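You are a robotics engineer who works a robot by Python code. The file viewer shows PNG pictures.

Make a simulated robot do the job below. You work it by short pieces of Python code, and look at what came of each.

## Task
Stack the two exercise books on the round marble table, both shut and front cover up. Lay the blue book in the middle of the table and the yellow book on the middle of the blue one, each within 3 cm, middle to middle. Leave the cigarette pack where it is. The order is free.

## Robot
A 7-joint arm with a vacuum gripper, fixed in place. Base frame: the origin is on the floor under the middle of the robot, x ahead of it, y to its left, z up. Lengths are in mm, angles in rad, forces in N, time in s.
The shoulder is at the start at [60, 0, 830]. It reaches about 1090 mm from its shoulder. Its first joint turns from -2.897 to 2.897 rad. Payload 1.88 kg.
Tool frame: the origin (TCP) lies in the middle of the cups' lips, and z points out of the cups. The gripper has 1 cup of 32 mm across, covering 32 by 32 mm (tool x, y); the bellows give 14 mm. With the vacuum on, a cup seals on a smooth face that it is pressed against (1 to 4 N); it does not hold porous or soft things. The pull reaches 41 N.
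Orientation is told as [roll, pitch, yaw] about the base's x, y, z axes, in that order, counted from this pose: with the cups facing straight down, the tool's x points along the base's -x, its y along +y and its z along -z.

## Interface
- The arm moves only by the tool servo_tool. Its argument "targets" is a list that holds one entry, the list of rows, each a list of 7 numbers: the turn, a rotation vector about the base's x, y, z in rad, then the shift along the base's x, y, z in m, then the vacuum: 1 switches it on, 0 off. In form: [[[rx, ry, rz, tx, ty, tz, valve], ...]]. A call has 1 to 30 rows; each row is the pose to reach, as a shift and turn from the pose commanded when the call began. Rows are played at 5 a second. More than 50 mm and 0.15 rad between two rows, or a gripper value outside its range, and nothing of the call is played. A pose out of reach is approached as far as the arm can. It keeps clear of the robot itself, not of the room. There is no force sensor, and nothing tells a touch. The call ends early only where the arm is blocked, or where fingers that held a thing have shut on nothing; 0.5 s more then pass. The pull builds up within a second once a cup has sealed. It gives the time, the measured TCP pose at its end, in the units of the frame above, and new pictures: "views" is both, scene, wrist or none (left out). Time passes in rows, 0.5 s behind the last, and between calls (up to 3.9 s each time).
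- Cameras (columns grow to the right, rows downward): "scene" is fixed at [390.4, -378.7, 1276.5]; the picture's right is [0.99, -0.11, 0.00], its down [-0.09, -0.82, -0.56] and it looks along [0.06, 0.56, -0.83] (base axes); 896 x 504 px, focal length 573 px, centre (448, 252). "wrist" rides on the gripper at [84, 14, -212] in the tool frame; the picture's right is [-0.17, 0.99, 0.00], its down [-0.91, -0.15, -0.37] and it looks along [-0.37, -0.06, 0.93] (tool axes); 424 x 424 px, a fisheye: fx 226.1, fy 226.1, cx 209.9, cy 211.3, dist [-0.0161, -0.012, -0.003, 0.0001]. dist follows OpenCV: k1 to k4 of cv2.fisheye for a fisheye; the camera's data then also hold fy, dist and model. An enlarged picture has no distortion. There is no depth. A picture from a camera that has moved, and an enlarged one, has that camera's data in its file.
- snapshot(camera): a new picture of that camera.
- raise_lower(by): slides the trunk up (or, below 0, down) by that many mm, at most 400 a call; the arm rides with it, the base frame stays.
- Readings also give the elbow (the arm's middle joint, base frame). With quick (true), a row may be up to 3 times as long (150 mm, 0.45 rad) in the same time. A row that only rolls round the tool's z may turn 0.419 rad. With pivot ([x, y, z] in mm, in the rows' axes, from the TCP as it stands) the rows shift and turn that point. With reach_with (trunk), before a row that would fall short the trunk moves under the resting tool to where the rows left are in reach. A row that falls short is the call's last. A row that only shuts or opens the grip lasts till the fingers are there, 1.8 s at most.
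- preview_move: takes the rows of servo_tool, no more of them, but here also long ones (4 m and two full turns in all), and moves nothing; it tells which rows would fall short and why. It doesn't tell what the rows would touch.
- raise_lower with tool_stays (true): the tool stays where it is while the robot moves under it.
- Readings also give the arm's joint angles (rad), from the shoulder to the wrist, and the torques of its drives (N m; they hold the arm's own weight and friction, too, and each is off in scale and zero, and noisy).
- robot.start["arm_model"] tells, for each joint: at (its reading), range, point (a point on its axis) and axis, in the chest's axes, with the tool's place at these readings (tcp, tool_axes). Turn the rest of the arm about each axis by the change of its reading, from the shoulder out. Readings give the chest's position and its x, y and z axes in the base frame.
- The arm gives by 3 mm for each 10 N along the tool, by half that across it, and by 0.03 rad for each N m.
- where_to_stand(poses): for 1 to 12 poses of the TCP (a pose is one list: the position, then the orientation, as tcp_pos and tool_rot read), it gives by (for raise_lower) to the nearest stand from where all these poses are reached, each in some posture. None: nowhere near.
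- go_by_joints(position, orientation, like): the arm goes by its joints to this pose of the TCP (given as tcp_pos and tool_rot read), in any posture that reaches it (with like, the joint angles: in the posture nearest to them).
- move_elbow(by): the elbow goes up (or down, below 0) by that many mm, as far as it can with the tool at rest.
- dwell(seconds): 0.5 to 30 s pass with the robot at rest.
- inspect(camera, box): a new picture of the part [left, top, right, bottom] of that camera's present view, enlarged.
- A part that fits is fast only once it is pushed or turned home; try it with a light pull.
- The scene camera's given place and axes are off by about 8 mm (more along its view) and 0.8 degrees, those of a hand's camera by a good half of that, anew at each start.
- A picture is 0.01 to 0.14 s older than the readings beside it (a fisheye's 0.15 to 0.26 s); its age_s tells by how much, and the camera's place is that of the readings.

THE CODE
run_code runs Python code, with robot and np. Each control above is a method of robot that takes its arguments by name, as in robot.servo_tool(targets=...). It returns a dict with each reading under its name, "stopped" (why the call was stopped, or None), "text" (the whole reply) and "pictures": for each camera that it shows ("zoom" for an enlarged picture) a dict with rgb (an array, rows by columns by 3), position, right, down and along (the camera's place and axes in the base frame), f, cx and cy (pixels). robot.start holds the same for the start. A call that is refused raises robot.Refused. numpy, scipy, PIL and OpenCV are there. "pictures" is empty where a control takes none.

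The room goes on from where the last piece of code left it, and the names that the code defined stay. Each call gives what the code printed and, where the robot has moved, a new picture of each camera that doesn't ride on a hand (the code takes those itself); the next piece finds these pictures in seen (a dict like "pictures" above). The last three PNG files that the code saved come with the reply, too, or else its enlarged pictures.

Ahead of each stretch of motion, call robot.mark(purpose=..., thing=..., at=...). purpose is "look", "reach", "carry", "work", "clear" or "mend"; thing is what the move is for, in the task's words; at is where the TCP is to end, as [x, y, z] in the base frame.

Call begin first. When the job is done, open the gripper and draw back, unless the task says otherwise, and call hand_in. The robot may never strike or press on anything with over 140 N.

Request:
begin()

```text
The code runs in /workdir/runs/start0.
t: 0.0
tcp_pos: [565.6, 4.1, 782.8]
tool_rot: [0.001, -0.001, 0.0]
joint angles: [-0.009, 0.105, 0.297, 1.546, -0.403, 1.412, -0.394]
joint torques: [0.15, -15.78, -15.21, -9.86, 0.07, -0.04, 0.24]
elbow: [196.8, 0.4, 1194.3]
trunk travel left (down, up): [-273.0, 317.0]
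chest position: [0.8, 0.0, 830.2]
chest axes: [[1.0, 0.0, -0.0005], [0.0, 1.0, -0.0004], [0.0005, 0.0004, 1.0]]
at 0 s; pictures: scene
```

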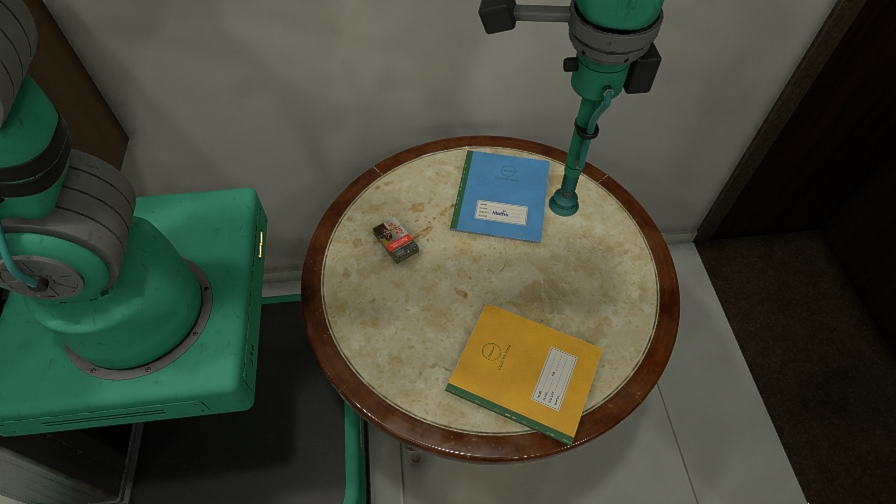

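```python
print(robot.start.keys())
print(robot.start['arm_model'])
p=robot.start['pictures']['scene']
print({k:v for k,v in p.items() if k!='rgb'})
from PIL import Image
w=robot.snapshot(camera='wrist')
print(w['text'])
pw=w['pictures']['wrist']
print({k:v for k,v in pw.items() if k!='rgb'})
Image.fromarray(pw['rgb']).resize((1060,1060),Image.LANCZOS).save('w0.png')
z1=robot.inspect(camera='scene',box=[420,125,600,260])
z2=robot.inspect(camera='scene',box=[420,290,640,460])
for n,z in (('z1',z1),('z2',z2)):
    q=z['pictures']['zoom'];print({k:v for k,v in q.items() if k!='rgb'},q['rgb'].shape)
    Image.fromarray(q['rgb']).save(n+'.png')
```

```text
dict_keys(['stopped', 'text', 't', 'tcp_pos', 'tool_rot', 'joint angles', 'joint torques', 'elbow', 'trunk travel left (down, up)', 'chest position', 'chest axes', 'pictures', 'arm_model'])
{'at': [-0.00855, 0.10507, 0.29671, 1.54723, -0.40282, 1.41145, -0.39444], 'range': [[-2.86234, 2.86234], [-1.46608, 2.05949], [-0.45379, 1.65806], [0.03491, 2.56563], [-2.86234, 2.86234], [-2.86234, 2.86234], [-3.00197, 3.00197]], 'point': [[59.7, -0.2, -172.4], [59.6, -0.3, 0.6], [80.3, -0.2, 197.8], [194.1, 0.7, 364.9], [322.4, 1.8, 356.5], [564.2, 3.9, 260.6], [564.2, 3.9, 190.6]], 'axis': [[0.0005, 0.0004, -1.0], [-0.0085, 1.0, 0.0004], [-0.0085, 1.0, 0.0004], [-0.0085, 1.0, 0.0004], [0.9295, 0.008, -0.3687], [0.333, 0.7996, -0.4997], [0.0005, 0.0003, -1.0]], 'slides': [False, False, False, False, False, False, False], 'tcp': [564.4, 4.0, -45.4], 'tool_axes': [[-1.0, 0.0, -0.0005], [0.0, 1.0, 0.0003], [0.0005, 0.0003, -1.0]]}
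{'position': array([ 390.4, -378.7, 1276.5]), 'right': array([ 0.9937, -0.112 ,  0.    ]), 'down': array([-0.0925, -0.8206, -0.5639]), 'along': array([ 0.0631,  0.5604, -0.8258]), 'f': 572.9, 'cx': 448.0, 'cy': 252.0, 'age_s': 0.023}
taken
{'position': array([479.3,  18.9, 994.6]), 'right': array([1.652e-01, 9.863e-01, 8.000e-04]), 'down': array([ 0.9144, -0.1535,  0.3744]), 'along': array([ 0.3694, -0.0612, -0.9272]), 'f': 226.1, 'cx': 209.9, 'cy': 211.3, 'fy': 226.1, 'dist': array([-0.0161, -0.012 , -0.003 ,  0.0001]), 'model': 'fisheye', 'age_s': 0.197}
{'position': array([ 390.4, -378.7, 1276.5]), 'right': array([ 0.9937, -0.112 ,  0.    ]), 'down': array([-0.0925, -0.8206, -0.5639]), 'along': array([ 0.0631,  0.5604, -0.8258]), 'f': 2138.9, 'cx': 216.5, 'cy': 474.1, 'age_s': 0.023} (504, 896, 3)
{'position': array([ 390.4, -378.7, 1276.5]), 'right': array([ 0.9937, -0.112 ,  0.    ]), 'down': array([-0.0925, -0.8206, -0.5639]), 'along': array([ 0.0631,  0.5604, -0.8258]), 'f': 1698.5, 'cx': 204.9, 'cy': -112.7, 'age_s': 0.023} (504, 896, 3)
at 0 s; pictures: w0.png, z1.png, z2.png
```

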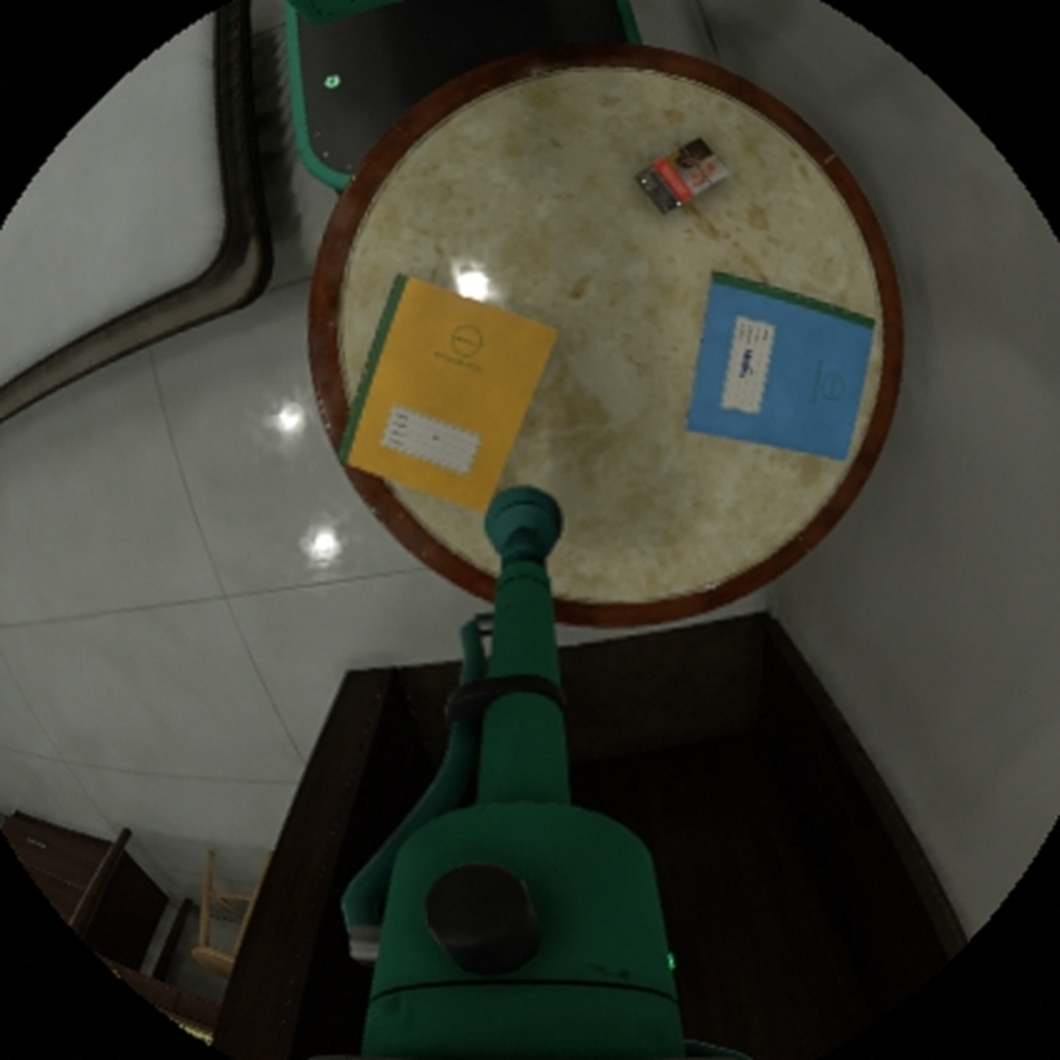

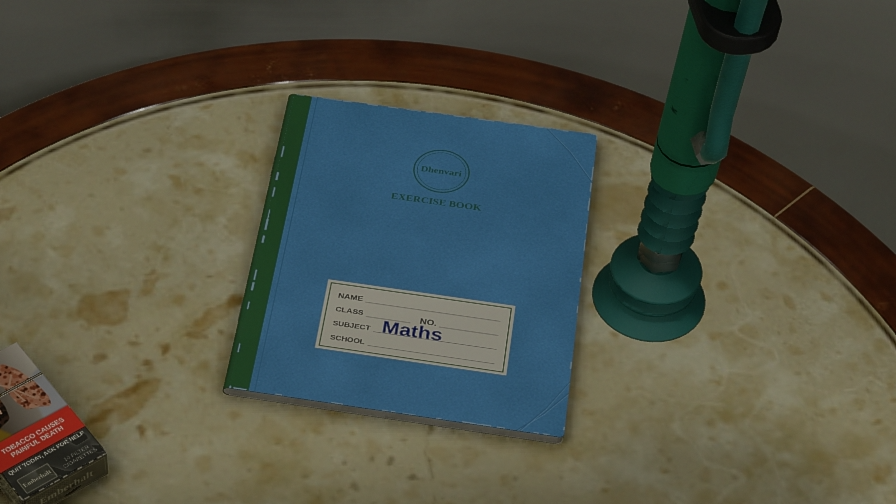

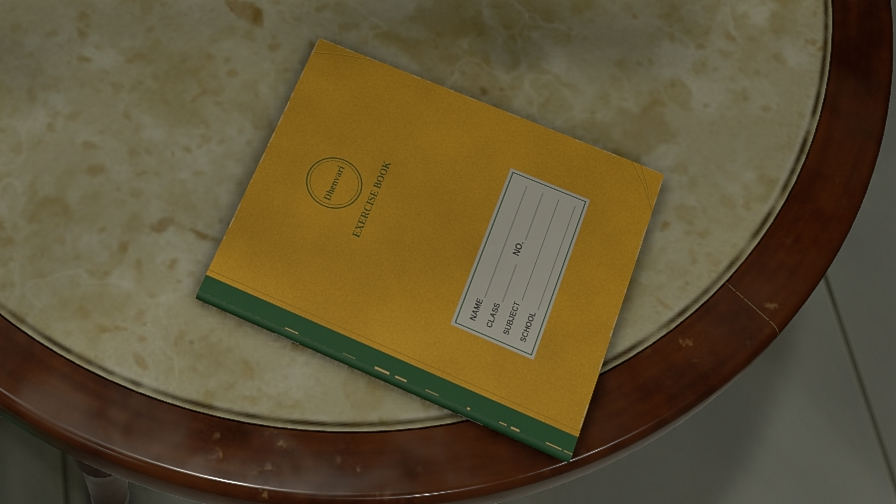

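```python
def zoom(cam,box,name=None):
    z=robot.inspect(camera=cam,box=box)['pictures']['zoom']
    if name: Image.fromarray(z['rgb']).save(name+'.png')
    print(name,{k:v for k,v in z.items() if k!='rgb'},z['rgb'].shape)
    return z
Z1=z1['pictures']['zoom'];Z2=z2['pictures']['zoom'];S0=robot.start['pictures']['scene'];W0=pw
WB=zoom('wrist',[262,96,362,196],'wb')
WY=zoom('wrist',[122,100,232,210],'wy')
SB=zoom('scene',[440,200,560,260],'sb')
```

```text
wb {'position': array([479.3,  18.9, 994.6]), 'right': array([1.652e-01, 9.863e-01, 8.000e-04]), 'down': array([ 0.9144, -0.1535,  0.3744]), 'along': array([ 0.3694, -0.0612, -0.9272]), 'f': 612.5, 'cx': -144.2, 'cy': 448.3, 'age_s': 0.197} (424, 424, 3)
wy {'position': array([479.3,  18.9, 994.6]), 'right': array([1.652e-01, 9.863e-01, 8.000e-04]), 'down': array([ 0.9144, -0.1535,  0.3744]), 'along': array([ 0.3694, -0.0612, -0.9272]), 'f': 745.0, 'cx': 341.0, 'cy': 428.2, 'age_s': 0.197} (424, 424, 3)
sb {'position': array([ 390.4, -378.7, 1276.5]), 'right': array([ 0.9937, -0.112 ,  0.    ]), 'down': array([-0.0925, -0.8206, -0.5639]), 'along': array([ 0.0631,  0.5604, -0.8258]), 'f': 4277.8, 'cx': 59.7, 'cy': 416.3, 'age_s': 0.023} (504, 896, 3)
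at 0 s; pictures: wb.png, wy.png, sb.png
```

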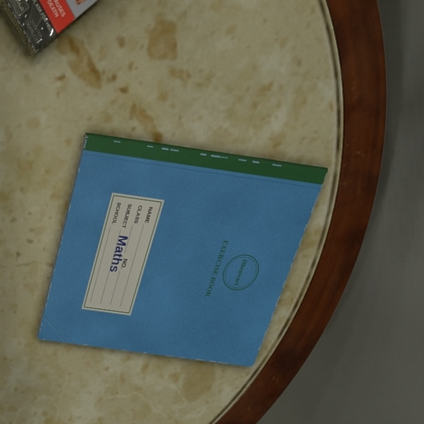

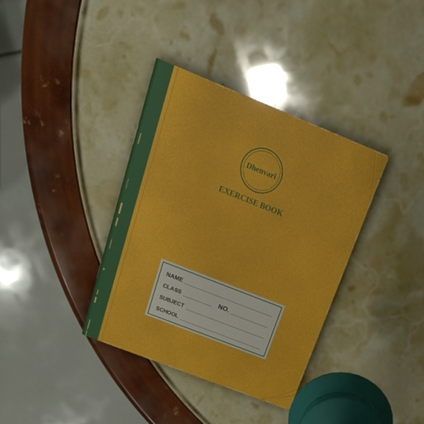

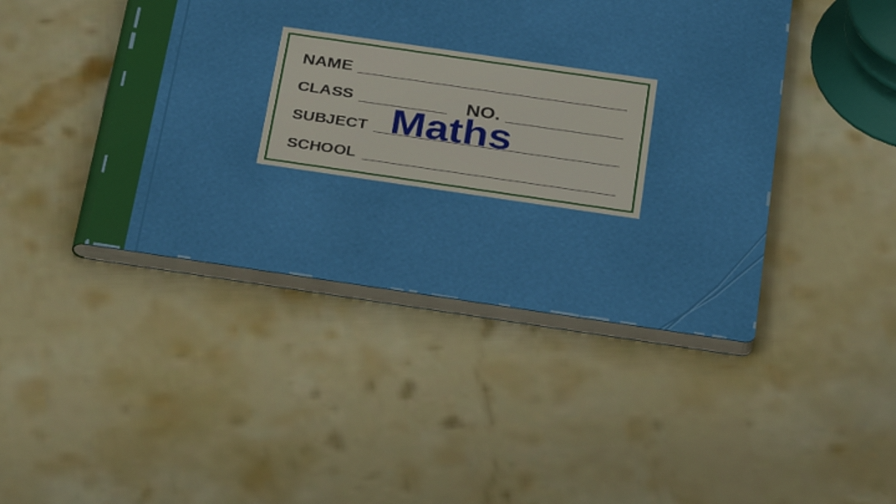

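```python
import cv2
def ray(c,uv):
    u,v=uv
    if c.get('model')=='fisheye':
        K=np.array([[c['f'],0,c['cx']],[0,c['fy'],c['cy']],[0,0,1]])
        x,y=cv2.fisheye.undistortPoints(np.array([[[u,v]]],float),K,np.array(c['dist'],float))[0,0]
    else: x,y=(u-c['cx'])/c['f'],(v-c['cy'])/c['f']
    d=x*c['right']+y*c['down']+c['along']
    return np.array(c['position'],float),d/np.linalg.norm(d)
def tri(*rs):
    A=np.zeros((3,3));b=np.zeros(3)
    for o,d in rs:
        M=np.eye(3)-np.outer(d,d);A+=M;b+=M@o
    p=np.linalg.solve(A,b)
    return p,[np.linalg.norm(np.cross(p-o,d)) for o,d in rs]
def onz(c,uv,z):
    o,d=ray(c,uv);return o+d*(z-o[2])/d[2]
np.set_printoptions(precision=3,suppress=True,linewidth=150)
M={'b_ts':(Z1,(290,94),WB,(328,168)),'b_tf':(Z1,(597,134),WB,(252,367)),'b_bf':(Z1,(564,437),WB,(38,339)),'b_bs':(Z1,(223,387),WB,(86,132)),
'b_logo':(Z1,(441.5,171),WB,(240.5,272)),'b_l1':(Z1,(328,279),WB,(165,199)),'b_l2':(Z1,(515.5,305.5),WB,(130,315)),'b_l3':(Z1,(506.5,375),WB,(81,309)),'b_l4':(Z1,(315,347.5),WB,(112,192.5)),
'y_ts':(Z2,(196,295),WY,(157,58)),'y_tf':(Z2,(319,39),WY,(388,155)),'y_bf':(Z2,(663,171),None,None),'y_bs':(Z2,(571,459),WY,(82,335)),
'y_logo':(Z2,(334,182.5),WY,(261.5,170)),'y_l1':(Z2,(451,324),WY,(161,258.5)),'y_l2':(Z2,(511,168),WY,(285,306)),'y_l3':(Z2,(591,199),WY,(266,359)),'y_l4':(Z2,(534,359),WY,(145,314))}
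for k,(a,ua,b,ub) in M.items():
    if b is not None: print(k,*tri(ray(a,ua),ray(b,ub)))
print('cup',onz(Z1,(649,296),784))
T1=zoom('scene',[290,125,690,475],'t1')
T2=zoom('wrist',[115,10,370,260],'t2')
```

```text
b_ts [510.956 352.011 520.593] [np.float64(2.304649064989774), np.float64(2.304649064989705)]
b_tf [650.088 306.063 525.153] [np.float64(0.1470392287545468), np.float64(0.14703922875433742)]
b_bf [604.249 146.379 506.544] [np.float64(0.45128081274972026), np.float64(0.4512808127495576)]
b_bs [459.441 188.612 507.826] [np.float64(2.281528044044618), np.float64(2.2815280440447587)]
b_logo [574.457 294.789 520.965] [np.float64(0.965907811781766), np.float64(0.9659078117819047)]
b_l1 [513.844 242.879 511.251] [np.float64(1.612765614662501), np.float64(1.612765614662436)]
b_l2 [595.224 216.116 513.949] [np.float64(0.5405473083052124), np.float64(0.5405473083051084)]
b_l3 [584.663 179.619 511.047] [np.float64(0.776737749643075), np.float64(0.7767377496429743)]
b_l4 [502.901 205.583 509.066] [np.float64(1.8338312859878205), np.float64(1.833831285987956)]
y_ts [421.134 -83.213 495.015] [np.float64(1.7784273981787475), np.float64(1.7784273981788177)]
y_tf [498.989  45.667 500.903] [np.float64(0.968069290784134), np.float64(0.9680692907839539)]
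y_bs [ 580.278 -178.517  494.706] [np.float64(0.38542312056743433), np.float64(0.38542312056769806)]
y_logo [494.657 -34.087 498.272] [np.float64(1.0276238499336594), np.float64(1.027623849933674)]
y_l1 [ 538.274 -111.082  496.652] [np.float64(0.6214185111574362), np.float64(0.6214185111575047)]
y_l2 [582.753 -36.309 498.829] [np.float64(0.33935091374898924), np.float64(0.33935091374908355)]
y_l3 [617.983 -56.644 497.753] [np.float64(0.3492949693524939), np.float64(0.3492949693526126)]
y_l4 [ 573.306 -131.649  495.61 ] [np.float64(0.12096165858664082), np.float64(0.12096165858657928)]
cup [562.231   4.553 784.   ]
t1 {'position': array([ 390.4, -378.7, 1276.5]), 'right': array([ 0.994, -0.112,  0.   ]), 'down': array([-0.092, -0.821, -0.564]), 'along': array([ 0.063,  0.56 , -0.826]), 'f': 825.0, 'cx': 387.5, 'cy': 182.9, 'age_s': 0.023} (504, 896, 3)
t2 {'position': array([479.3,  18.9, 994.6]), 'right': array([0.165, 0.986, 0.001]), 'down': array([ 0.914, -0.153,  0.374]), 'along': array([ 0.369, -0.061, -0.927]), 'f': 149.6, 'cx': 103.1, 'cy': 320.5, 'age_s': 0.197} (424, 424, 3)
at 0 s; pictures: t1.png, t2.png
```

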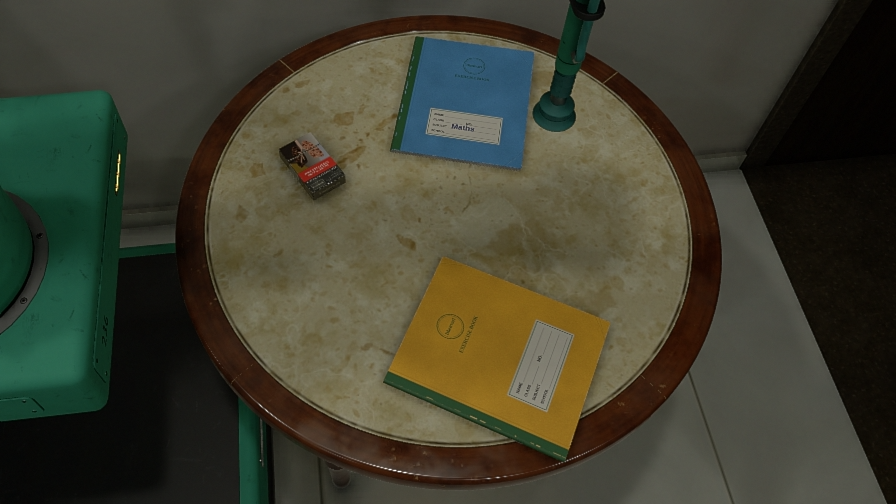

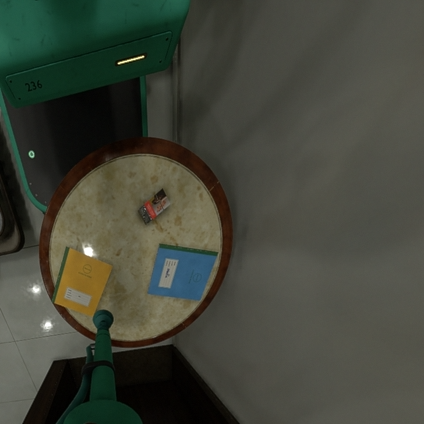

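```python
CS=zoom('scene',[525,170,605,225],'cs')
CW=zoom('wrist',[180,182,240,242],'cw')
PK=zoom('scene',[360,205,440,275],'pk')
```

```text
cs {'position': array([ 390.4, -378.7, 1276.5]), 'right': array([ 0.994, -0.112,  0.   ]), 'down': array([-0.092, -0.821, -0.564]), 'along': array([ 0.063,  0.56 , -0.826]), 'f': 5250.0, 'cx': -624.1, 'cy': 751.4, 'age_s': 0.023} (504, 896, 3)
cw {'position': array([479.3,  18.9, 994.6]), 'right': array([0.165, 0.986, 0.001]), 'down': array([ 0.914, -0.153,  0.374]), 'along': array([ 0.369, -0.061, -0.927]), 'f': 1578.2, 'cx': 210.9, 'cy': 207.1, 'age_s': 0.197} (424, 424, 3)
pk {'position': array([ 390.4, -378.7, 1276.5]), 'right': array([ 0.994, -0.112,  0.   ]), 'down': array([-0.092, -0.821, -0.564]), 'along': array([ 0.063,  0.56 , -0.826]), 'f': 4125.0, 'cx': 793.6, 'cy': 338.4, 'age_s': 0.023} (504, 896, 3)
at 0 s; pictures: cs.png, cw.png, pk.png
```

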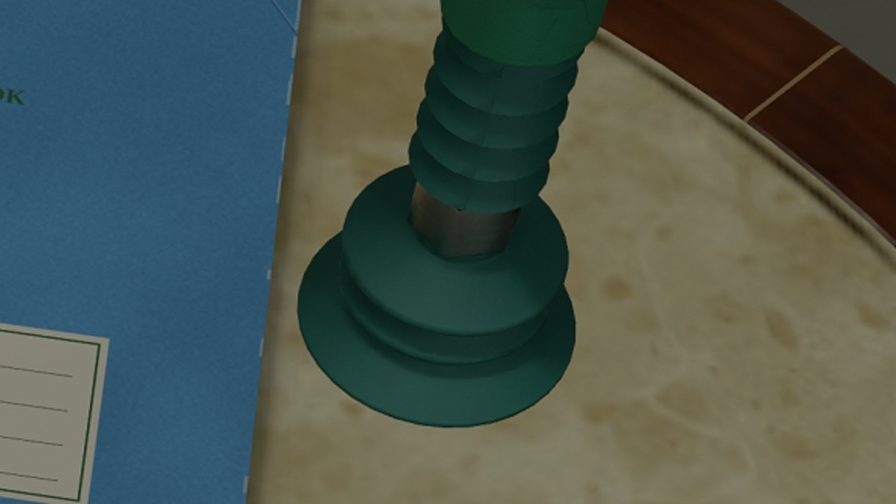

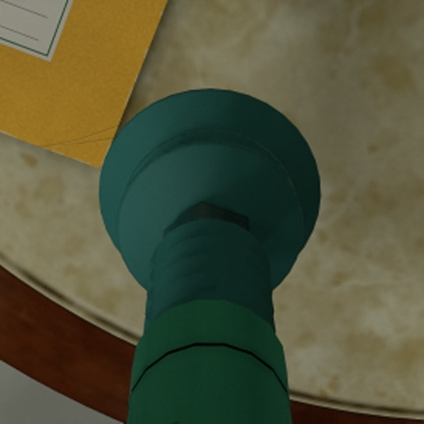

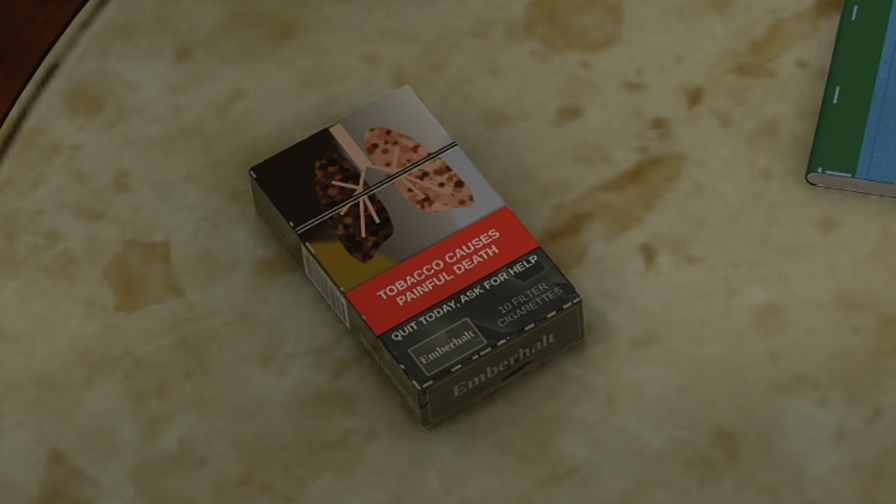

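```python
def proj(c,P):
    P=np.asarray(P,float);d=P-c['position']
    x=d@c['right'];y=d@c['down'];z=d@c['along']
    if c.get('model')=='fisheye':
        r=np.hypot(x,y);th=np.arctan2(r,z);k=c['dist']
        td=th*(1+k[0]*th**2+k[1]*th**4+k[2]*th**6+k[3]*th**8)
        return np.stack([c['cx']+c['f']*td*x/r,c['cy']+c['fy']*td*y/r],-1)
    return np.stack([c['cx']+c['f']*x/z,c['cy']+c['f']*y/z],-1)
def qz(cam,box): return robot.inspect(camera=cam,box=box)['pictures']['zoom']
X0,X1,Y0,Y1=150,850,-260,440
def rect(c,z,s=1.5,box=(X0,X1,Y0,Y1)):
    xs=np.arange(box[0],box[1],1/s);ys=np.arange(box[3],box[2],-1/s)
    X,Y=np.meshgrid(xs,ys);uv=proj(c,np.stack([X,Y,np.full_like(X,z)],-1)).astype(np.float32)
    im=cv2.remap(c['rgb'],uv[...,0],uv[...,1],cv2.INTER_LINEAR)
    h,w=c['rgb'].shape[:2]
    return im,(uv[...,0]>1)&(uv[...,0]<w-2)&(uv[...,1]>1)&(uv[...,1]<h-2)
ST=[qz('scene',[x,y,x+224,y+126]) for x in (285,470) for y in (125,235,345)]
WT=[qz('wrist',[x,y,x+90,y+90]) for x in (118,198,278) for y in (12,90,168)]
def mosaic(T,z,s=1.5):
    out=None
    for i,c in enumerate(T):
        im,m=rect(c,z,s)
        if out is None: out=np.zeros_like(im);idx=-np.ones(m.shape,int)
        out[m]=im[m];idx[m]=i
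    return out,idx
ms,is_=mosaic(ST,497);mw,iw=mosaic(WT,497)
Image.fromarray(ms).save('ms.png');Image.fromarray(mw).save('mw.png')
```

```text
at 0 s; pictures: ms.png, mw.png
```

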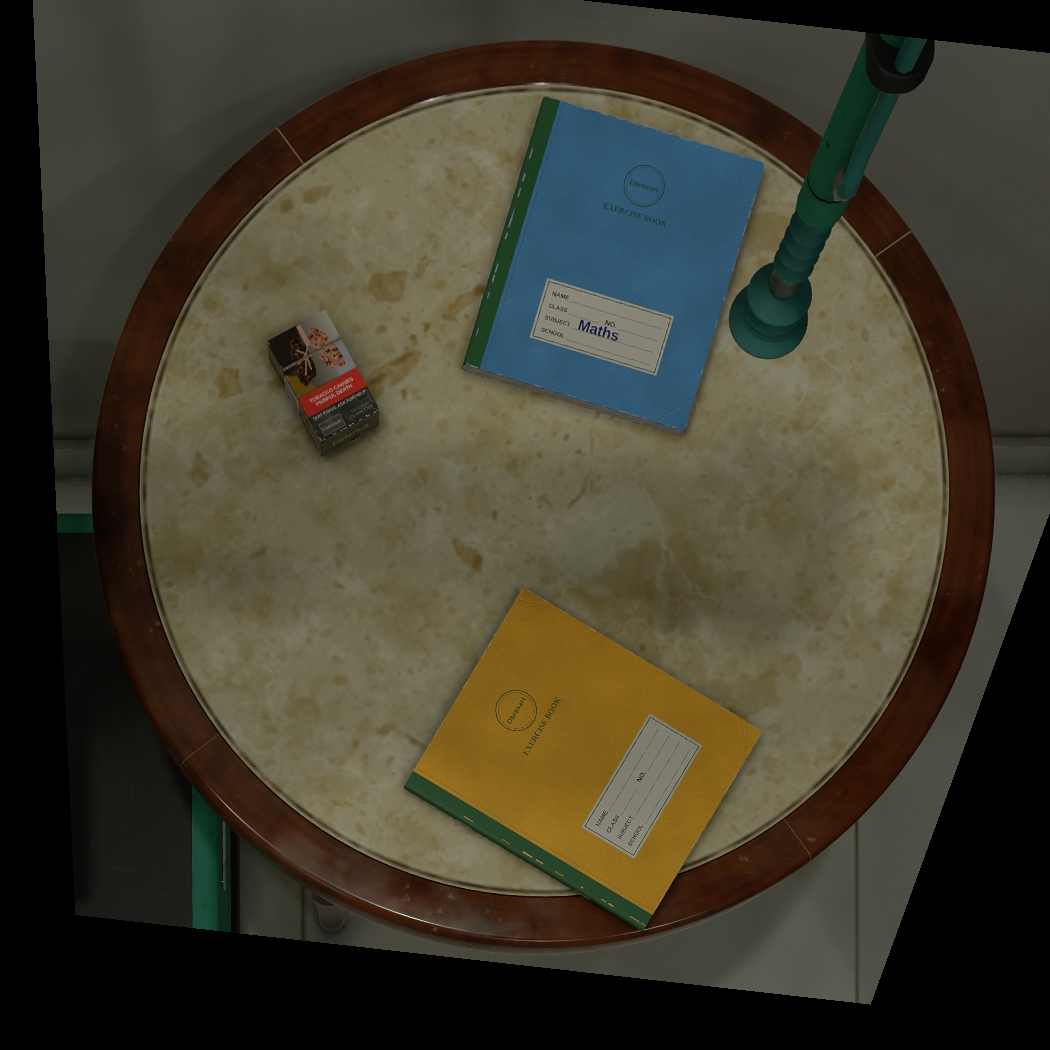

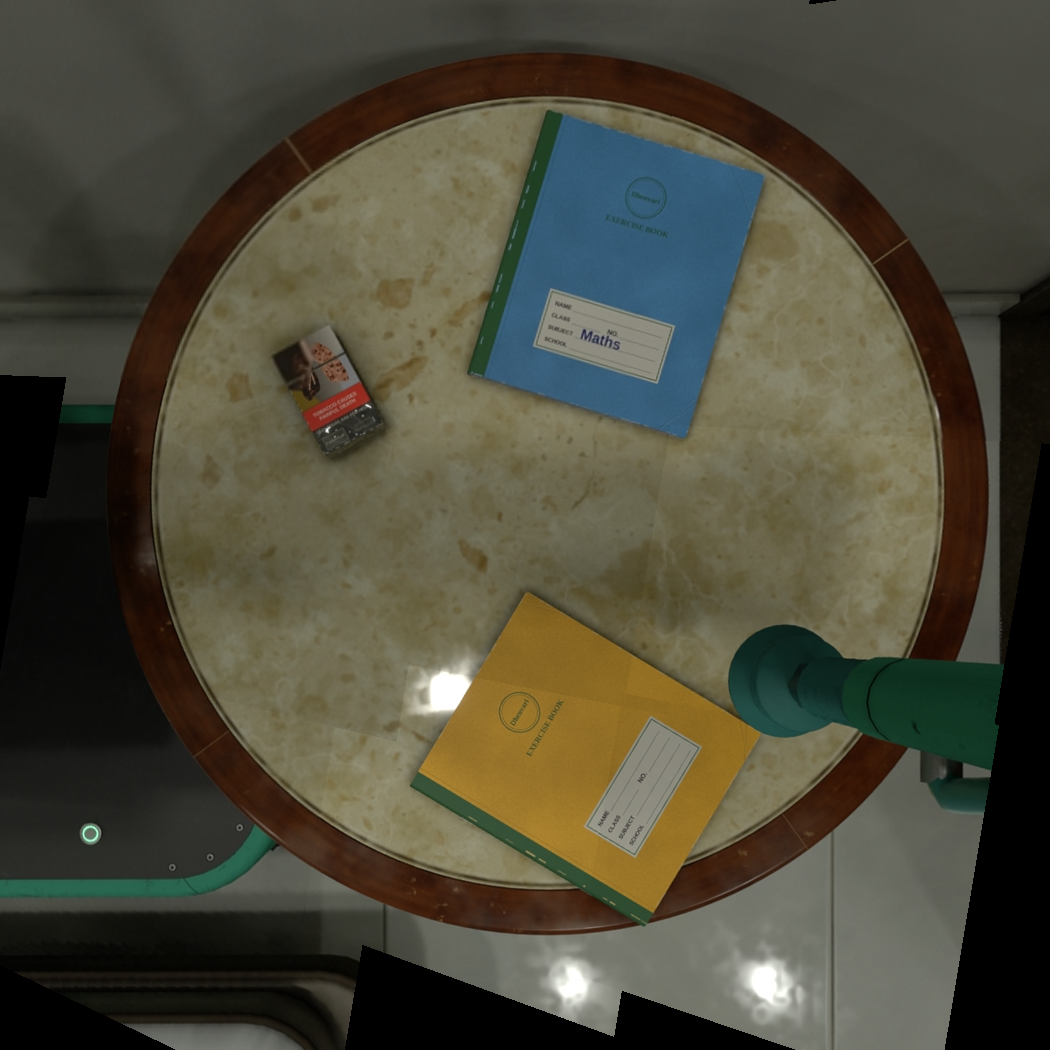

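```python
from scipy.optimize import least_squares
from scipy.spatial.transform import Rotation as Rot
def hp(im):
    g=im.astype(np.float32);g=np.log(g[...,2]+g[...,1]*.5+10)
    return cv2.GaussianBlur(g,(0,0),1.2)-cv2.GaussianBlur(g,(0,0),10)
def match(a,b,pts,r=24,R=22,th=.6):
    A,B=hp(a),hp(b);out=[]
    for u,v in pts:
        if min(u,v)<r+R or u+r+R>=A.shape[1] or v+r+R>=A.shape[0]: continue
        t=A[v-r:v+r+1,u-r:u+r+1];s=B[v-r-R:v+r+R+1,u-r-R:u+r+R+1]
        c=cv2.matchTemplate(s,t,cv2.TM_CCOEFF_NORMED);j,i=np.unravel_index(c.argmax(),c.shape)
        if c[j,i]<th or min(i,j)==0 or max(i,j)==2*R: continue
        dx=.5*(c[j,i-1]-c[j,i+1])/(c[j,i-1]-2*c[j,i]+c[j,i+1]);dy=.5*(c[j-1,i]-c[j+1,i])/(c[j-1,i]-2*c[j,i]+c[j+1,i])
        out.append((u,v,u+i-R+dx,v+j-R+dy,c[j,i]))
    return np.array(out)
mask=np.zeros((1050,1050),np.uint8);cv2.circle(mask,(544,490),370,1,-1)
ex=np.zeros_like(mask)
for poly in ([(544,96),(765,162),(686,433),(462,370)],[(525,588),(762,732),(645,930),(403,788)],[(265,345),(325,308),(382,425),(322,458)],[(728,330),(770,362),(810,330),(900,100),(830,100)]):
    cv2.fillPoly(ex,[np.array(poly)],1)
mask[cv2.dilate(ex,np.ones((61,61)))>0]=0
pts=[(u,v) for u in range(60,1000,30) for v in range(60,1000,30) if mask[v,u]]
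mt=match(ms,mw,pts,th=.7)
mb=match(ms,mw,[(644,186),(635,215),(565,305),(600,330),(650,345),(555,335)])
my=match(ms,mw,[(516,710),(542,725),(610,825),(640,780),(665,740),(630,840)])
print(len(mt),len(mb),len(my))
def px2w(u,v,z=497,s=1.5): return np.stack([X0+np.asarray(u)/s,Y1-np.asarray(v)/s,np.full(np.shape(u),z,float)],-1)
def dirs(c,P): d=P-c['position'];return d/np.linalg.norm(d,axis=-1,keepdims=True)
# inner edge of wood ring
def ring(im,c0,r0):
    g=im.astype(np.float32);q=cv2.GaussianBlur(g[...,1],(0,0),.8);out=[]
    for a in np.arange(0,360,4):
        d=np.array([np.cos(np.radians(a)),np.sin(np.radians(a))]);rs=np.arange(r0-14,r0+14,.25)
        p=(np.array(c0)+rs[:,None]*d).astype(np.float32)
        col=cv2.remap(cv2.GaussianBlur(g,(0,0),.8),p[None,:,0],p[None,:,1],cv2.INTER_LINEAR)[0]
        ratio=col[:,1]/(col[:,0]+1)
        if ratio[:8].mean()>.85 and ratio[-8:].mean()<.65:
            i=np.where(ratio>.75)[0].max();out.append(p[i])
    return np.array(out)
rs_=ring(ms,(544,490),406);rw_=ring(mw,(547,492),396);print(len(rs_),len(rw_))
cupS=np.array([ray(CS,p)[1] for p in [(297.5,303),(305,268),(325,243),(310,352),(345,394),(400,421),(450,427),(510,416),(555,382),(576,330),(570,295)]])
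cupW=np.array([ray(CW,p)[1] for p in [(99,190),(108,150),(140,111),(175,93.5),(210,88.5),(250,95.5),(285,116),(312,152),(321,192),(313,228),(108,230)]])
TCP0=np.array(robot.start['tcp_pos'],float)
def hit(o,d,z): return (o+d*((z-o[2])/d[:,2])[:,None])[:,:2]
def cams(x):
    return S0['position']+x[0:3],Rot.from_rotvec(x[3:6]),W0['position']+x[6:9],Rot.from_rotvec(x[9:12])
def res(x):
    os_,Rs,ow,Rw=cams(x);zt,tb,ty,cx,cy,r,rc=x[12:19];o=[]
    for m,z in((mt,zt),(mb,zt+tb),(my,zt+ty)):
        o.append(((hit(os_,Rs.apply(dirs(S0,px2w(m[:,0],m[:,1]))),z)-hit(ow,Rw.apply(dirs(W0,px2w(m[:,2],m[:,3]))),z))/.4).ravel())
    for oo,RR,c,p in((os_,Rs,S0,rs_),(ow,Rw,W0,rw_)):
        o.append((np.linalg.norm(hit(oo,RR.apply(dirs(c,px2w(p[:,0],p[:,1]))),zt)-[cx,cy],axis=1)-r)/.8)
    for oo,RR,d in((os_,Rs,cupS),(ow,Rw,cupW)):
        o.append((np.linalg.norm(hit(oo,RR.apply(d),TCP0[2]+.5)-TCP0[:2],axis=1)-rc)/1.0)
    o+= [x[0:3]/6,x[3:6]/.01,x[6:9]/3,x[9:12]/.006,[(tb-5)/3,(ty-5)/3]]
    return np.concatenate(o)
x0=np.r_[np.zeros(12),480,5,5,515,112,270,16.5]
s=least_squares(res,x0,loss='soft_l1',x_scale='jac');xb=s.x
print(xb);print(np.sqrt(np.diag(np.linalg.inv(s.jac.T@s.jac))));print(np.median(abs(s.fun)),np.degrees(xb[3:6]),np.degrees(xb[9:12]))
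```

```text
209 6 6
85 81
[  4.136   7.     -5.568  -0.004  -0.002  -0.001   0.96   -0.247   5.88   -0.002  -0.003  -0.    497.72    5.737   5.854 518.098 111.417 267.441
  16.49 ]
[2.963 5.267 6.66  0.001 0.001 0.005 1.228 0.638 3.008 0.001 0.001 0.005 4.109 0.501 0.361 0.966 1.632 3.68  0.336]
0.18327110488865372 [-0.246 -0.133 -0.085] [-0.096 -0.168 -0.   ]
at 0 s; pictures: none, as the robot has not moved
```

```python
def camR(c): return np.stack([c['right'],c['down'],c['along']],1)
def fixS(c,x=None):
    x=xb if x is None else x
    R=Rot.from_rotvec(x[3:6]);d=dict(c);d['position']=c['position']+x[0:3]
    for k in('right','down','along'): d[k]=R.apply(c[k])
    return d
def fixW(c,x=None):
    x=xb if x is None else x
    Q=camR(c)@np.linalg.inv(camR(W0));R=Rot.from_rotvec(Q@x[9:12]);d=dict(c);d['position']=c['position']+Q@x[6:9]
    for k in('right','down','along'): d[k]=R.apply(c[k])
    return d
zt=xb[12];zb=zt+5.8
def bookrect(im,col,s=2):
    h=cv2.cvtColor(cv2.GaussianBlur(im,(0,0),.7),cv2.COLOR_RGB2HSV).astype(int)
    m={'b':(abs(h[...,0]-103)<10)&(h[...,1]>80),'y':(abs(h[...,0]-20)<7)&(h[...,1]>170)&(h[...,2]>80)}[col]
    g=(abs(h[...,0]-62)<22)&(h[...,1]>70)
    a=cv2.morphologyEx((m|g).astype(np.uint8),cv2.MORPH_CLOSE,np.ones((7,7)))
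    a=cv2.morphologyEx(a,cv2.MORPH_OPEN,np.ones((5,5)))
    n,l=cv2.connectedComponents(a);k=np.bincount(l[m],minlength=n)[1:].argmax()+1
    v,u=np.where(l==k);r=cv2.minAreaRect(np.c_[X0+u/s,Y1-v/s].astype(np.float32))
    return r,cv2.boxPoints(r)
a,_=mosaic([fixS(c) for c in ST],zb,2);b,_=mosaic([fixW(c) for c in WT],zb,2)
for im in(a,b):
    for col in 'by': print(col,*bookrect(im,col))
for k,(c,ua,d,ub) in M.items(): print(k,onz(fixS(c),ua,zb),onz(fixW(d),ub,zb) if d else '')
Image.fromarray(((a.astype(int)+b)*.7).clip(0,255).astype(np.uint8)).resize((1050,1050)).save('ov.png')
print('wall',onz(fixS(S0),(690,240),0),onz(fixS(S0),(280,292),0))
```

```text
b ((562.6948852539062, 256.013427734375), (183.25265502929688, 151.66737365722656), 73.16252899169922) [[463.572 190.281]
 [608.737 146.349]
 [661.818 321.746]
 [516.652 365.678]]
y ((542.3714599609375, -67.6334228515625), (153.41055297851562, 183.35992431640625), 58.934837341308594) [[ 424.259  -86.03 ]
 [ 581.322 -180.646]
 [ 660.484  -49.237]
 [ 503.421   45.379]]
b ((562.764892578125, 256.374267578125), (183.0816650390625, 151.7608642578125), 73.1416015625) [[463.598 190.773]
 [608.837 146.762]
 [661.932 321.975]
 [516.693 365.987]]
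y ((543.683837890625, -65.36027526855469), (155.46347045898438, 183.3319854736328), 59.03623962402344) [[ 425.088  -84.853]
 [ 582.294 -179.176]
 [ 662.279  -45.868]
 [ 505.074   48.456]]
b_ts [517.184 364.89  503.52 ] [517.126 365.752 503.52 ]
b_tf [661.915 321.914 503.52 ] [662.359 321.779 503.52 ]
b_bf [609.273 146.794 503.52 ] [609.462 147.67  503.52 ]
b_bs [463.749 190.519 503.52 ] [463.668 190.159 503.52 ]
b_logo [582.665 306.599 503.52 ] [582.547 307.131 503.52 ]
b_l1 [519.078 246.651 503.52 ] [518.821 247.56  503.52 ]
b_l2 [602.201 221.634 503.52 ] [602.153 221.74  503.52 ]
b_l3 [590.603 183.007 503.52 ] [590.827 182.991 503.52 ]
b_l4 [507.573 207.889 503.52 ] [507.68  208.329 503.52 ]
y_ts [425.19  -84.846 503.52 ] [425.577 -84.179 503.52 ]
y_tf [503.213  44.057 503.52 ] [502.494  44.576 503.52 ]
y_bf [659.831 -47.794 503.52 ] 
y_bs [ 582.499 -178.876  503.52 ] [ 582.62  -178.747  503.52 ]
y_logo [498.455 -35.705 503.52 ] [498.111 -35.441 503.52 ]
y_l1 [ 541.448 -112.094  503.52 ] [ 541.241 -112.104  503.52 ]
y_l2 [586.031 -37.854 503.52 ] [585.849 -37.6   503.52 ]
y_l3 [621.163 -58.276 503.52 ] [620.219 -57.804 503.52 ]
y_l4 [ 576.151 -132.671  503.52 ] [ 575.562 -132.296  503.52 ]
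wall [1154.562  448.517    0.   ] [ 54.902 408.082   0.   ]
at 0 s; pictures: ov.png
```

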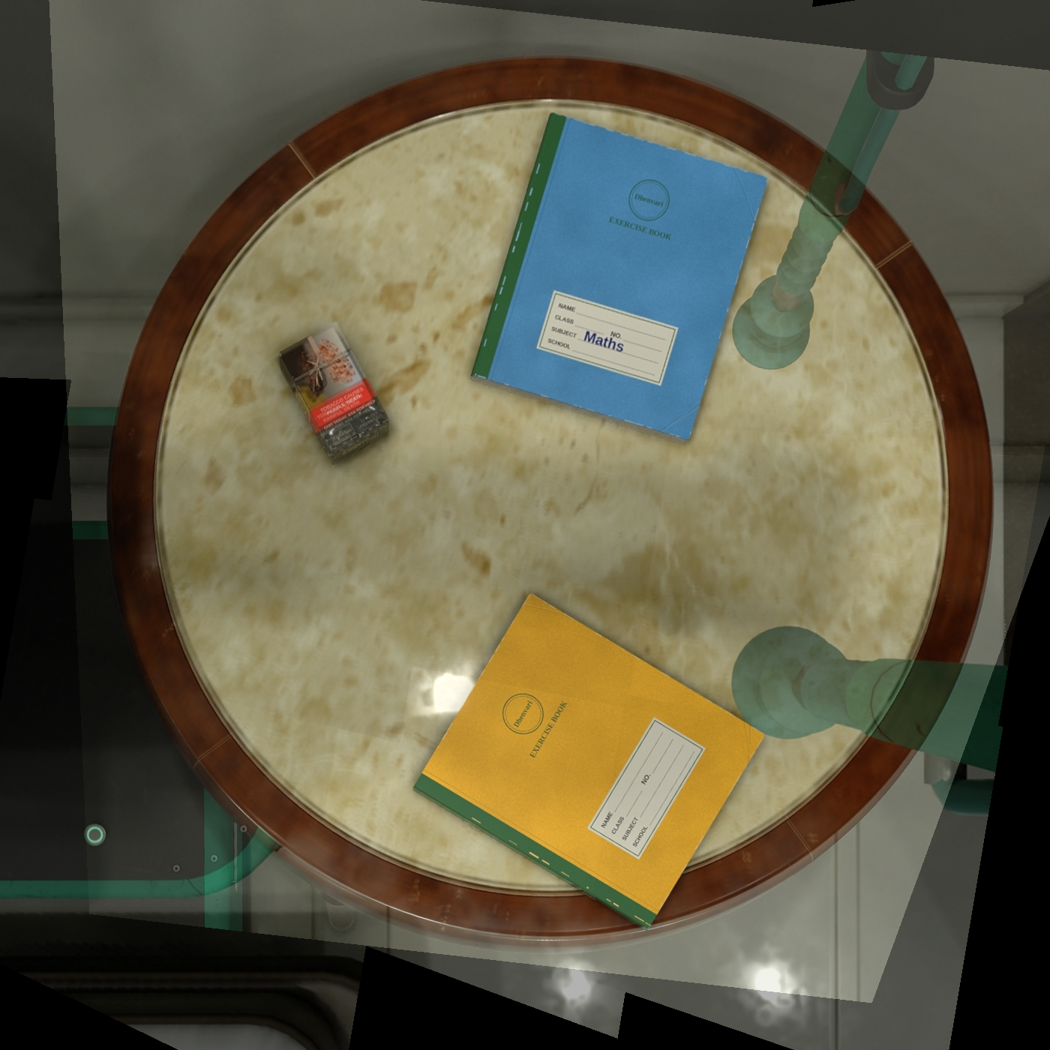

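```python
cmdP=TCP0.copy();cmdR=Rot.identity()
def rows_for(poses,valve):
    vs=valve if hasattr(valve,'__len__') else [valve]*len(poses)
    return [[*map(float,(R*cmdR.inv()).as_rotvec()),*map(float,(np.array(P)-cmdP)/1000),v] for (P,R),v in zip(poses,vs)]
def play(poses,valve,views='none'):
    global cmdP,cmdR,last
    kw={} if views=='none' else {'views':views}
    last=robot.servo_tool(targets=[rows_for(poses,valve)],**kw)
    cmdP,cmdR=np.array(poses[-1][0],float),poses[-1][1]
    print(last['text']);print('cmd',cmdP,cmdR.as_euler('xyz'),'stopped',last['stopped'])
    return last
def prev(poses,valve=0): print(robot.preview_move(targets=[rows_for(poses,valve)])['text'])
def ease(t): return t*t*(3-2*t)
def bez(ps,t):
    ps=[np.array(p,float) for p in ps]
    while len(ps)>1: ps=[a*(1-t)+b*t for a,b in zip(ps,ps[1:])]
    return ps[0]
def Rz(d): return Rot.from_euler('z',d,degrees=True)
def ex(d): return np.array([np.cos(np.radians(d)),np.sin(np.radians(d)),0])
Bc=np.array([562.8,256.2,zb]);Ba=-16.85;Yc=np.array([542.6,-66.7,zb]);Ya=59.0
G=Bc-38*ex(Ba);H=G+[0,0,50]
n=12
path=[(bez([cmdP,[H[0]+8,H[1]-50,720],H+[0,0,70],H],ease(i/n)),Rz(-15*ease(i/n))) for i in range(1,n+1)]
st=np.linalg.norm(np.diff([cmdP]+[p for p,_ in path],axis=0),axis=1);print(st)
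if st.max()>49:
    n=15;path=[(bez([cmdP,[H[0]+8,H[1]-50,720],H+[0,0,70],H],ease(i/n)),Rz(-15*ease(i/n))) for i in range(1,n+1)]
pv=robot.preview_move(targets=[rows_for(path+[(G,Rz(-15)),([510,85,zb],Rz(72)),([520,-100,zb],Rz(55))],0)]);print(pv['text'])
robot.mark(purpose='reach',thing='blue book',at=[float(v) for v in G])
play(path,0)
W1=robot.snapshot(camera='wrist')['pictures']['wrist']
Image.fromarray(W1['rgb']).resize((848,848),Image.LANCZOS).save('w1.png')
```

```text
[13.071 34.394 47.361 52.25  50.895 45.767 39.081 32.2   25.518 18.84  11.833  4.163]
every row is in reach
t: 3.9
tcp_pos: [525.6, 267.2, 555.6]
tool_rot: [-0.004, 0.002, -0.26]
joint angles: [-0.52, 0.335, 0.553, 1.491, -0.236, 0.892, 0.545]
joint torques: [0.03, -19.84, -16.5, -7.64, 0.06, -0.12, 0.2]
elbow: [271.9, 120.5, 1112.2]
joints allow a turn about the tool's z of: [2.443, -3.491]
trunk travel left (down, up): [-273.0, 317.0]
chest position: [0.8, 0.4, 830.2]
chest axes: [[1.0, 0.0, -0.0005], [0.0, 1.0, -0.0008], [0.0005, 0.0008, 1.0]]
cmd [526.431 267.215 553.52 ] [ 0.     0.    -0.262] stopped None
at 4 s; pictures: scene, w1.png
```

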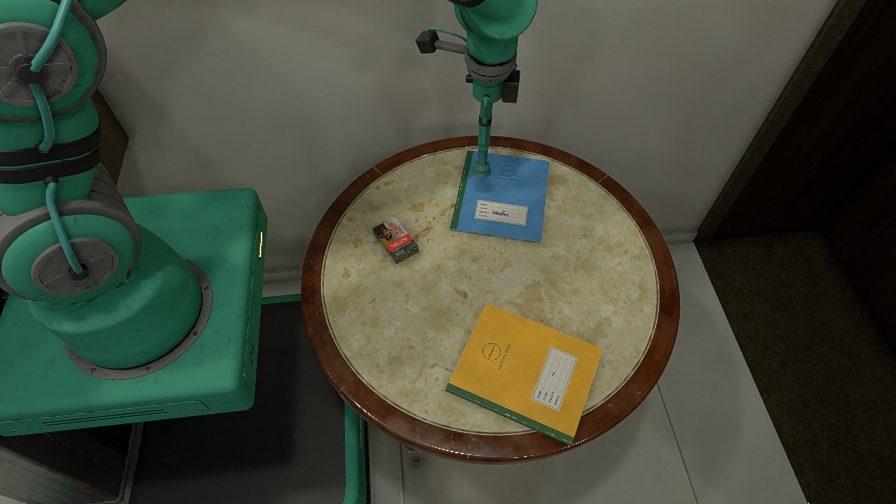

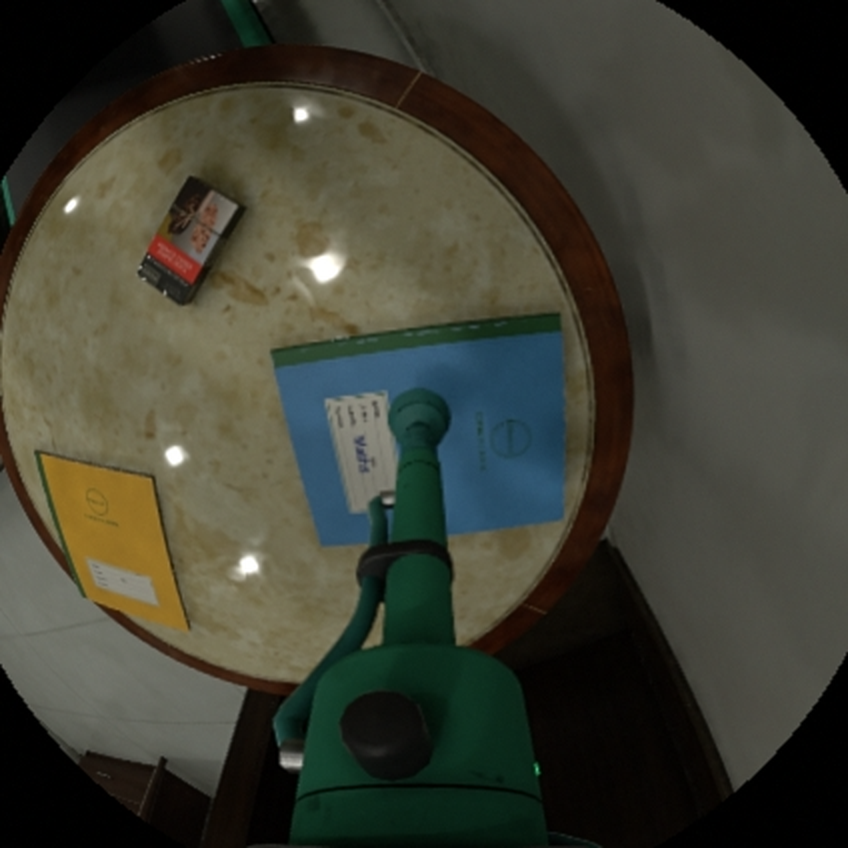

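```python
WT1=[qz('wrist',[x,y,x+100,y+100]) for x in (40,125,210) for y in (45,130,215)]
TCP1=np.array(last['tcp_pos'],float)
uv=proj(fixS(S0),TCP1);CS1=zoom('scene',[int(uv[0]-40),int(uv[1]-25),int(uv[0]+40),int(uv[1]+20)],'cs1');print(proj(fixS(CS1),TCP1))
mw1,_=mosaic(WT1,497);Image.fromarray(mw1).save('mw1.png')
mt1=match(mw,mw1,pts,th=.7);mb1=match(mw,mw1,[(646,198),(655,190),(560,345),(590,355),(620,362)],r=18);print(len(mt1),mb1)
```

```text
cs1 {'position': array([ 390.4, -378.7, 1276.5]), 'right': array([ 0.994, -0.112,  0.   ]), 'down': array([-0.092, -0.821, -0.564]), 'along': array([ 0.063,  0.56 , -0.826]), 'f': 6416.7, 'cx': 78.4, 'cy': 1198.4, 'age_s': 0.04} (504, 896, 3)
[452.222 280.514]
112 [[646.    198.    647.686 201.262   0.926]
 [655.    190.    656.576 193.315   0.934]
 [560.    345.    561.573 349.039   0.975]
 [590.    355.    591.597 358.892   0.98 ]
 [620.    362.    621.585 365.913   0.948]]
at 4 s; pictures: cs1.png, mw1.png
```

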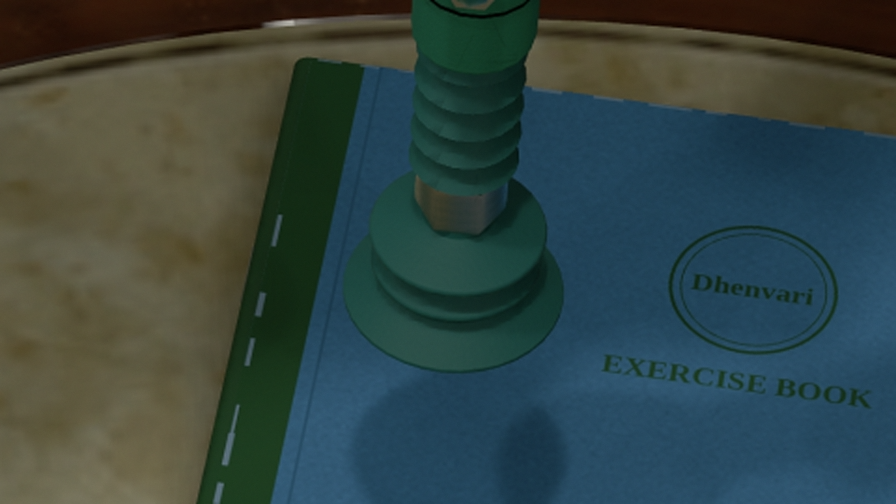

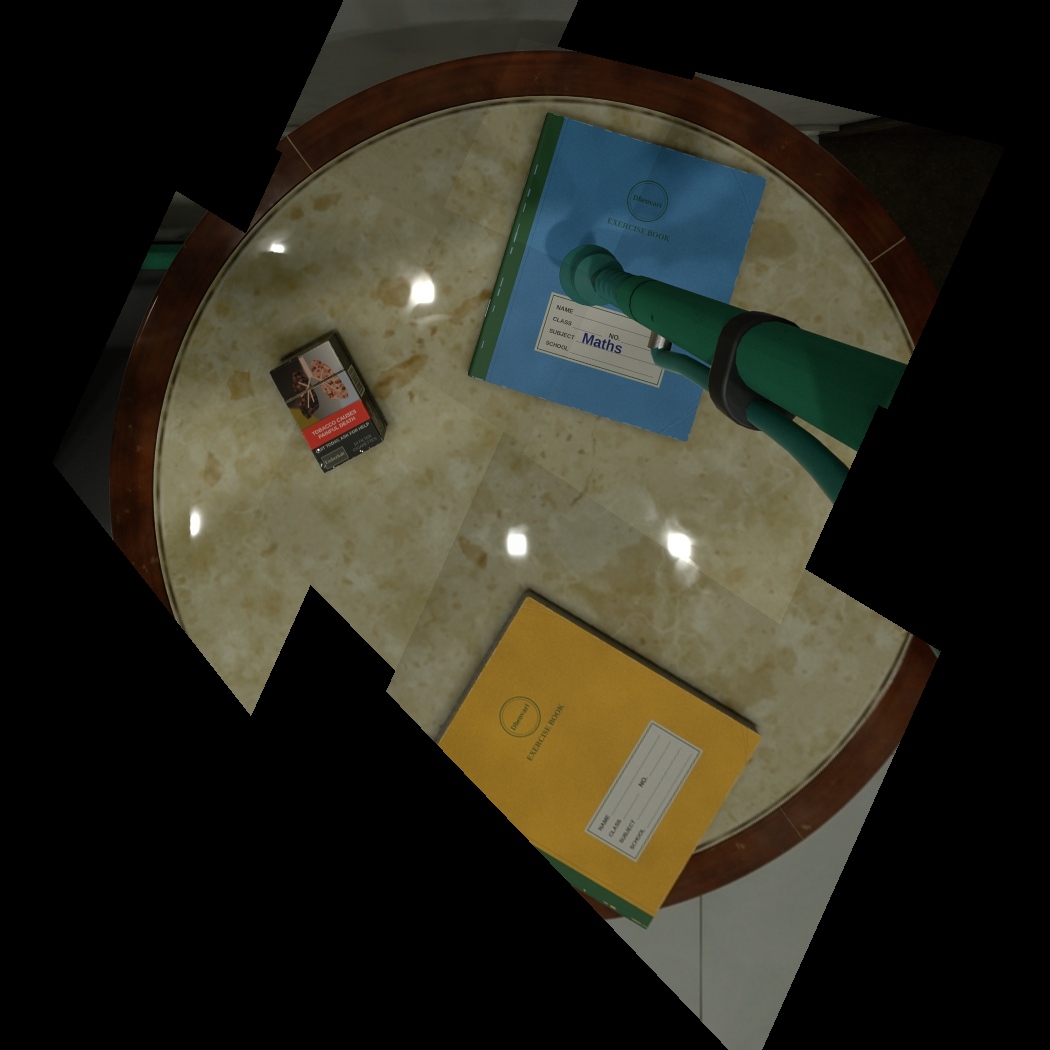

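```python
Q1=camR(W1)@np.linalg.inv(camR(W0))
cupS1=np.array([ray(CS1,p)[1] for p in [(343.5,288),(352,256),(355,325),(395,358),(455,372),(510,361),(550,330),(563.5,292),(555,262)]])
def res2(x):
    o=[res(x)];os_,Rs,ow,Rw=cams(x);zt,tb=x[12:14]
    o1=W1['position']+Q1@x[6:9]+x[19:22];R1=Rot.from_rotvec(Q1@x[9:12]+x[22:25])
    for m,z in((mt1,zt),(mb1,zt+tb)):
        o.append(((hit(ow,Rw.apply(dirs(W0,px2w(m[:,0],m[:,1]))),z)-hit(o1,R1.apply(dirs(W1,px2w(m[:,2],m[:,3]))),z))/.4).ravel())
    o.append((np.linalg.norm(hit(os_,Rs.apply(cupS1),TCP1[2]+.5)-TCP1[:2],axis=1)-x[18])/1.5)
    o+=[x[19:22]/.7,x[22:25]/.003]
    return np.concatenate(o)
s=least_squares(res2,np.r_[xb[:19],np.zeros(6)],loss='soft_l1',x_scale='jac');x2=s.x
print(x2);print(np.sqrt(np.diag(np.linalg.inv(s.jac.T@s.jac))));print(np.median(abs(s.fun)))
a,_=mosaic([fixS(c,x2) for c in ST],x2[12]+x2[13],2)
for col in 'by': print(col,*bookrect(a,col))
```

```text
[  5.797   9.106  -8.494  -0.004  -0.002   0.      1.233  -0.635   5.012  -0.001  -0.003   0.002 500.358   5.59    5.757 518.106 110.819 265.631
  16.406   0.328   0.39    0.217  -0.001   0.001   0.001]
[1.148 1.043 1.457 0.001 0.001 0.002 0.479 0.453 0.952 0.001 0.001 0.002 1.069 0.249 0.343 0.425 0.522 0.657 0.24  0.555 0.663 0.562 0.001 0.001
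 0.   ]
0.20727202946208223
b ((562.178955078125, 254.8463134765625), (181.98696899414062, 150.71395874023438), 73.3007583618164) [[463.853 189.344]
 [608.211 146.037]
 [660.505 320.349]
 [516.147 363.656]]
y ((542.6300048828125, -66.98454284667969), (152.57162475585938, 182.07260131835938), 58.994754791259766) [[ 425.305  -85.476]
 [ 581.363 -179.265]
 [ 659.955  -48.493]
 [ 503.897   45.296]]
at 4 s; pictures: none, as the robot has not moved
```

```python
xb=x2;zt=500.3;zb=506.0;TC=np.array([518.1,110.8,zb]);BW,BL=150.7,182.0
Bc=np.array([562.2,254.8,zb]);Ba=-16.75;Yc=np.array([542.6,-66.9,zb]);Ya=59.0
G=np.array([526.4,266.2,zb-6]);P0=cmdP.copy()
path=[(P0+(G-P0)*t,cmdR) for t in (.15,.45,.72,.9,1,1,1)]
play(path,[0,0,0,1,1,1,1])
z=zoom('scene',[425,140,585,250],'g1')
z=zoom('wrist',[120,130,310,310],'g2')
```

```text
t: 5.4
tcp_pos: [526.7, 266.5, 504.1]
tool_rot: [0.001, 0.003, -0.257]
joint angles: [-0.518, 0.412, 0.599, 1.457, -0.201, 0.785, 0.571]
joint torques: [-0.37, 1.81, 5.74, 4.21, 0.28, -0.47, 0.23]
elbow: [295.5, 134.7, 1086.2]
joints allow a turn about the tool's z of: [2.443, -3.491]
trunk travel left (down, up): [-273.0, 317.0]
chest position: [-0.3, 0.4, 829.2]
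chest axes: [[1.0, -0.0001, 0.0008], [0.0001, 1.0, -0.0001], [-0.0008, 0.0001, 1.0]]
cmd [526.4 266.2 500. ] [ 0.     0.    -0.262] stopped None
g1 {'position': array([ 390.4, -378.7, 1276.5]), 'right': array([ 0.994, -0.112,  0.   ]), 'down': array([-0.092, -0.821, -0.564]), 'along': array([ 0.063,  0.56 , -0.826]), 'f': 2625.0, 'cx': 186.8, 'cy': 513.2, 'age_s': 0.023} (504, 896, 3)
g2 {'position': array([447.1, 302.9, 715.3]), 'right': array([ 0.411,  0.911, -0.001]), 'down': array([ 0.846, -0.381,  0.373]), 'along': array([ 0.339, -0.154, -0.928]), 'f': 436.7, 'cx': 198.7, 'cy': 189.8, 'age_s': 0.197} (424, 424, 3)
at 5 s; pictures: scene, g1.png, g2.png
```

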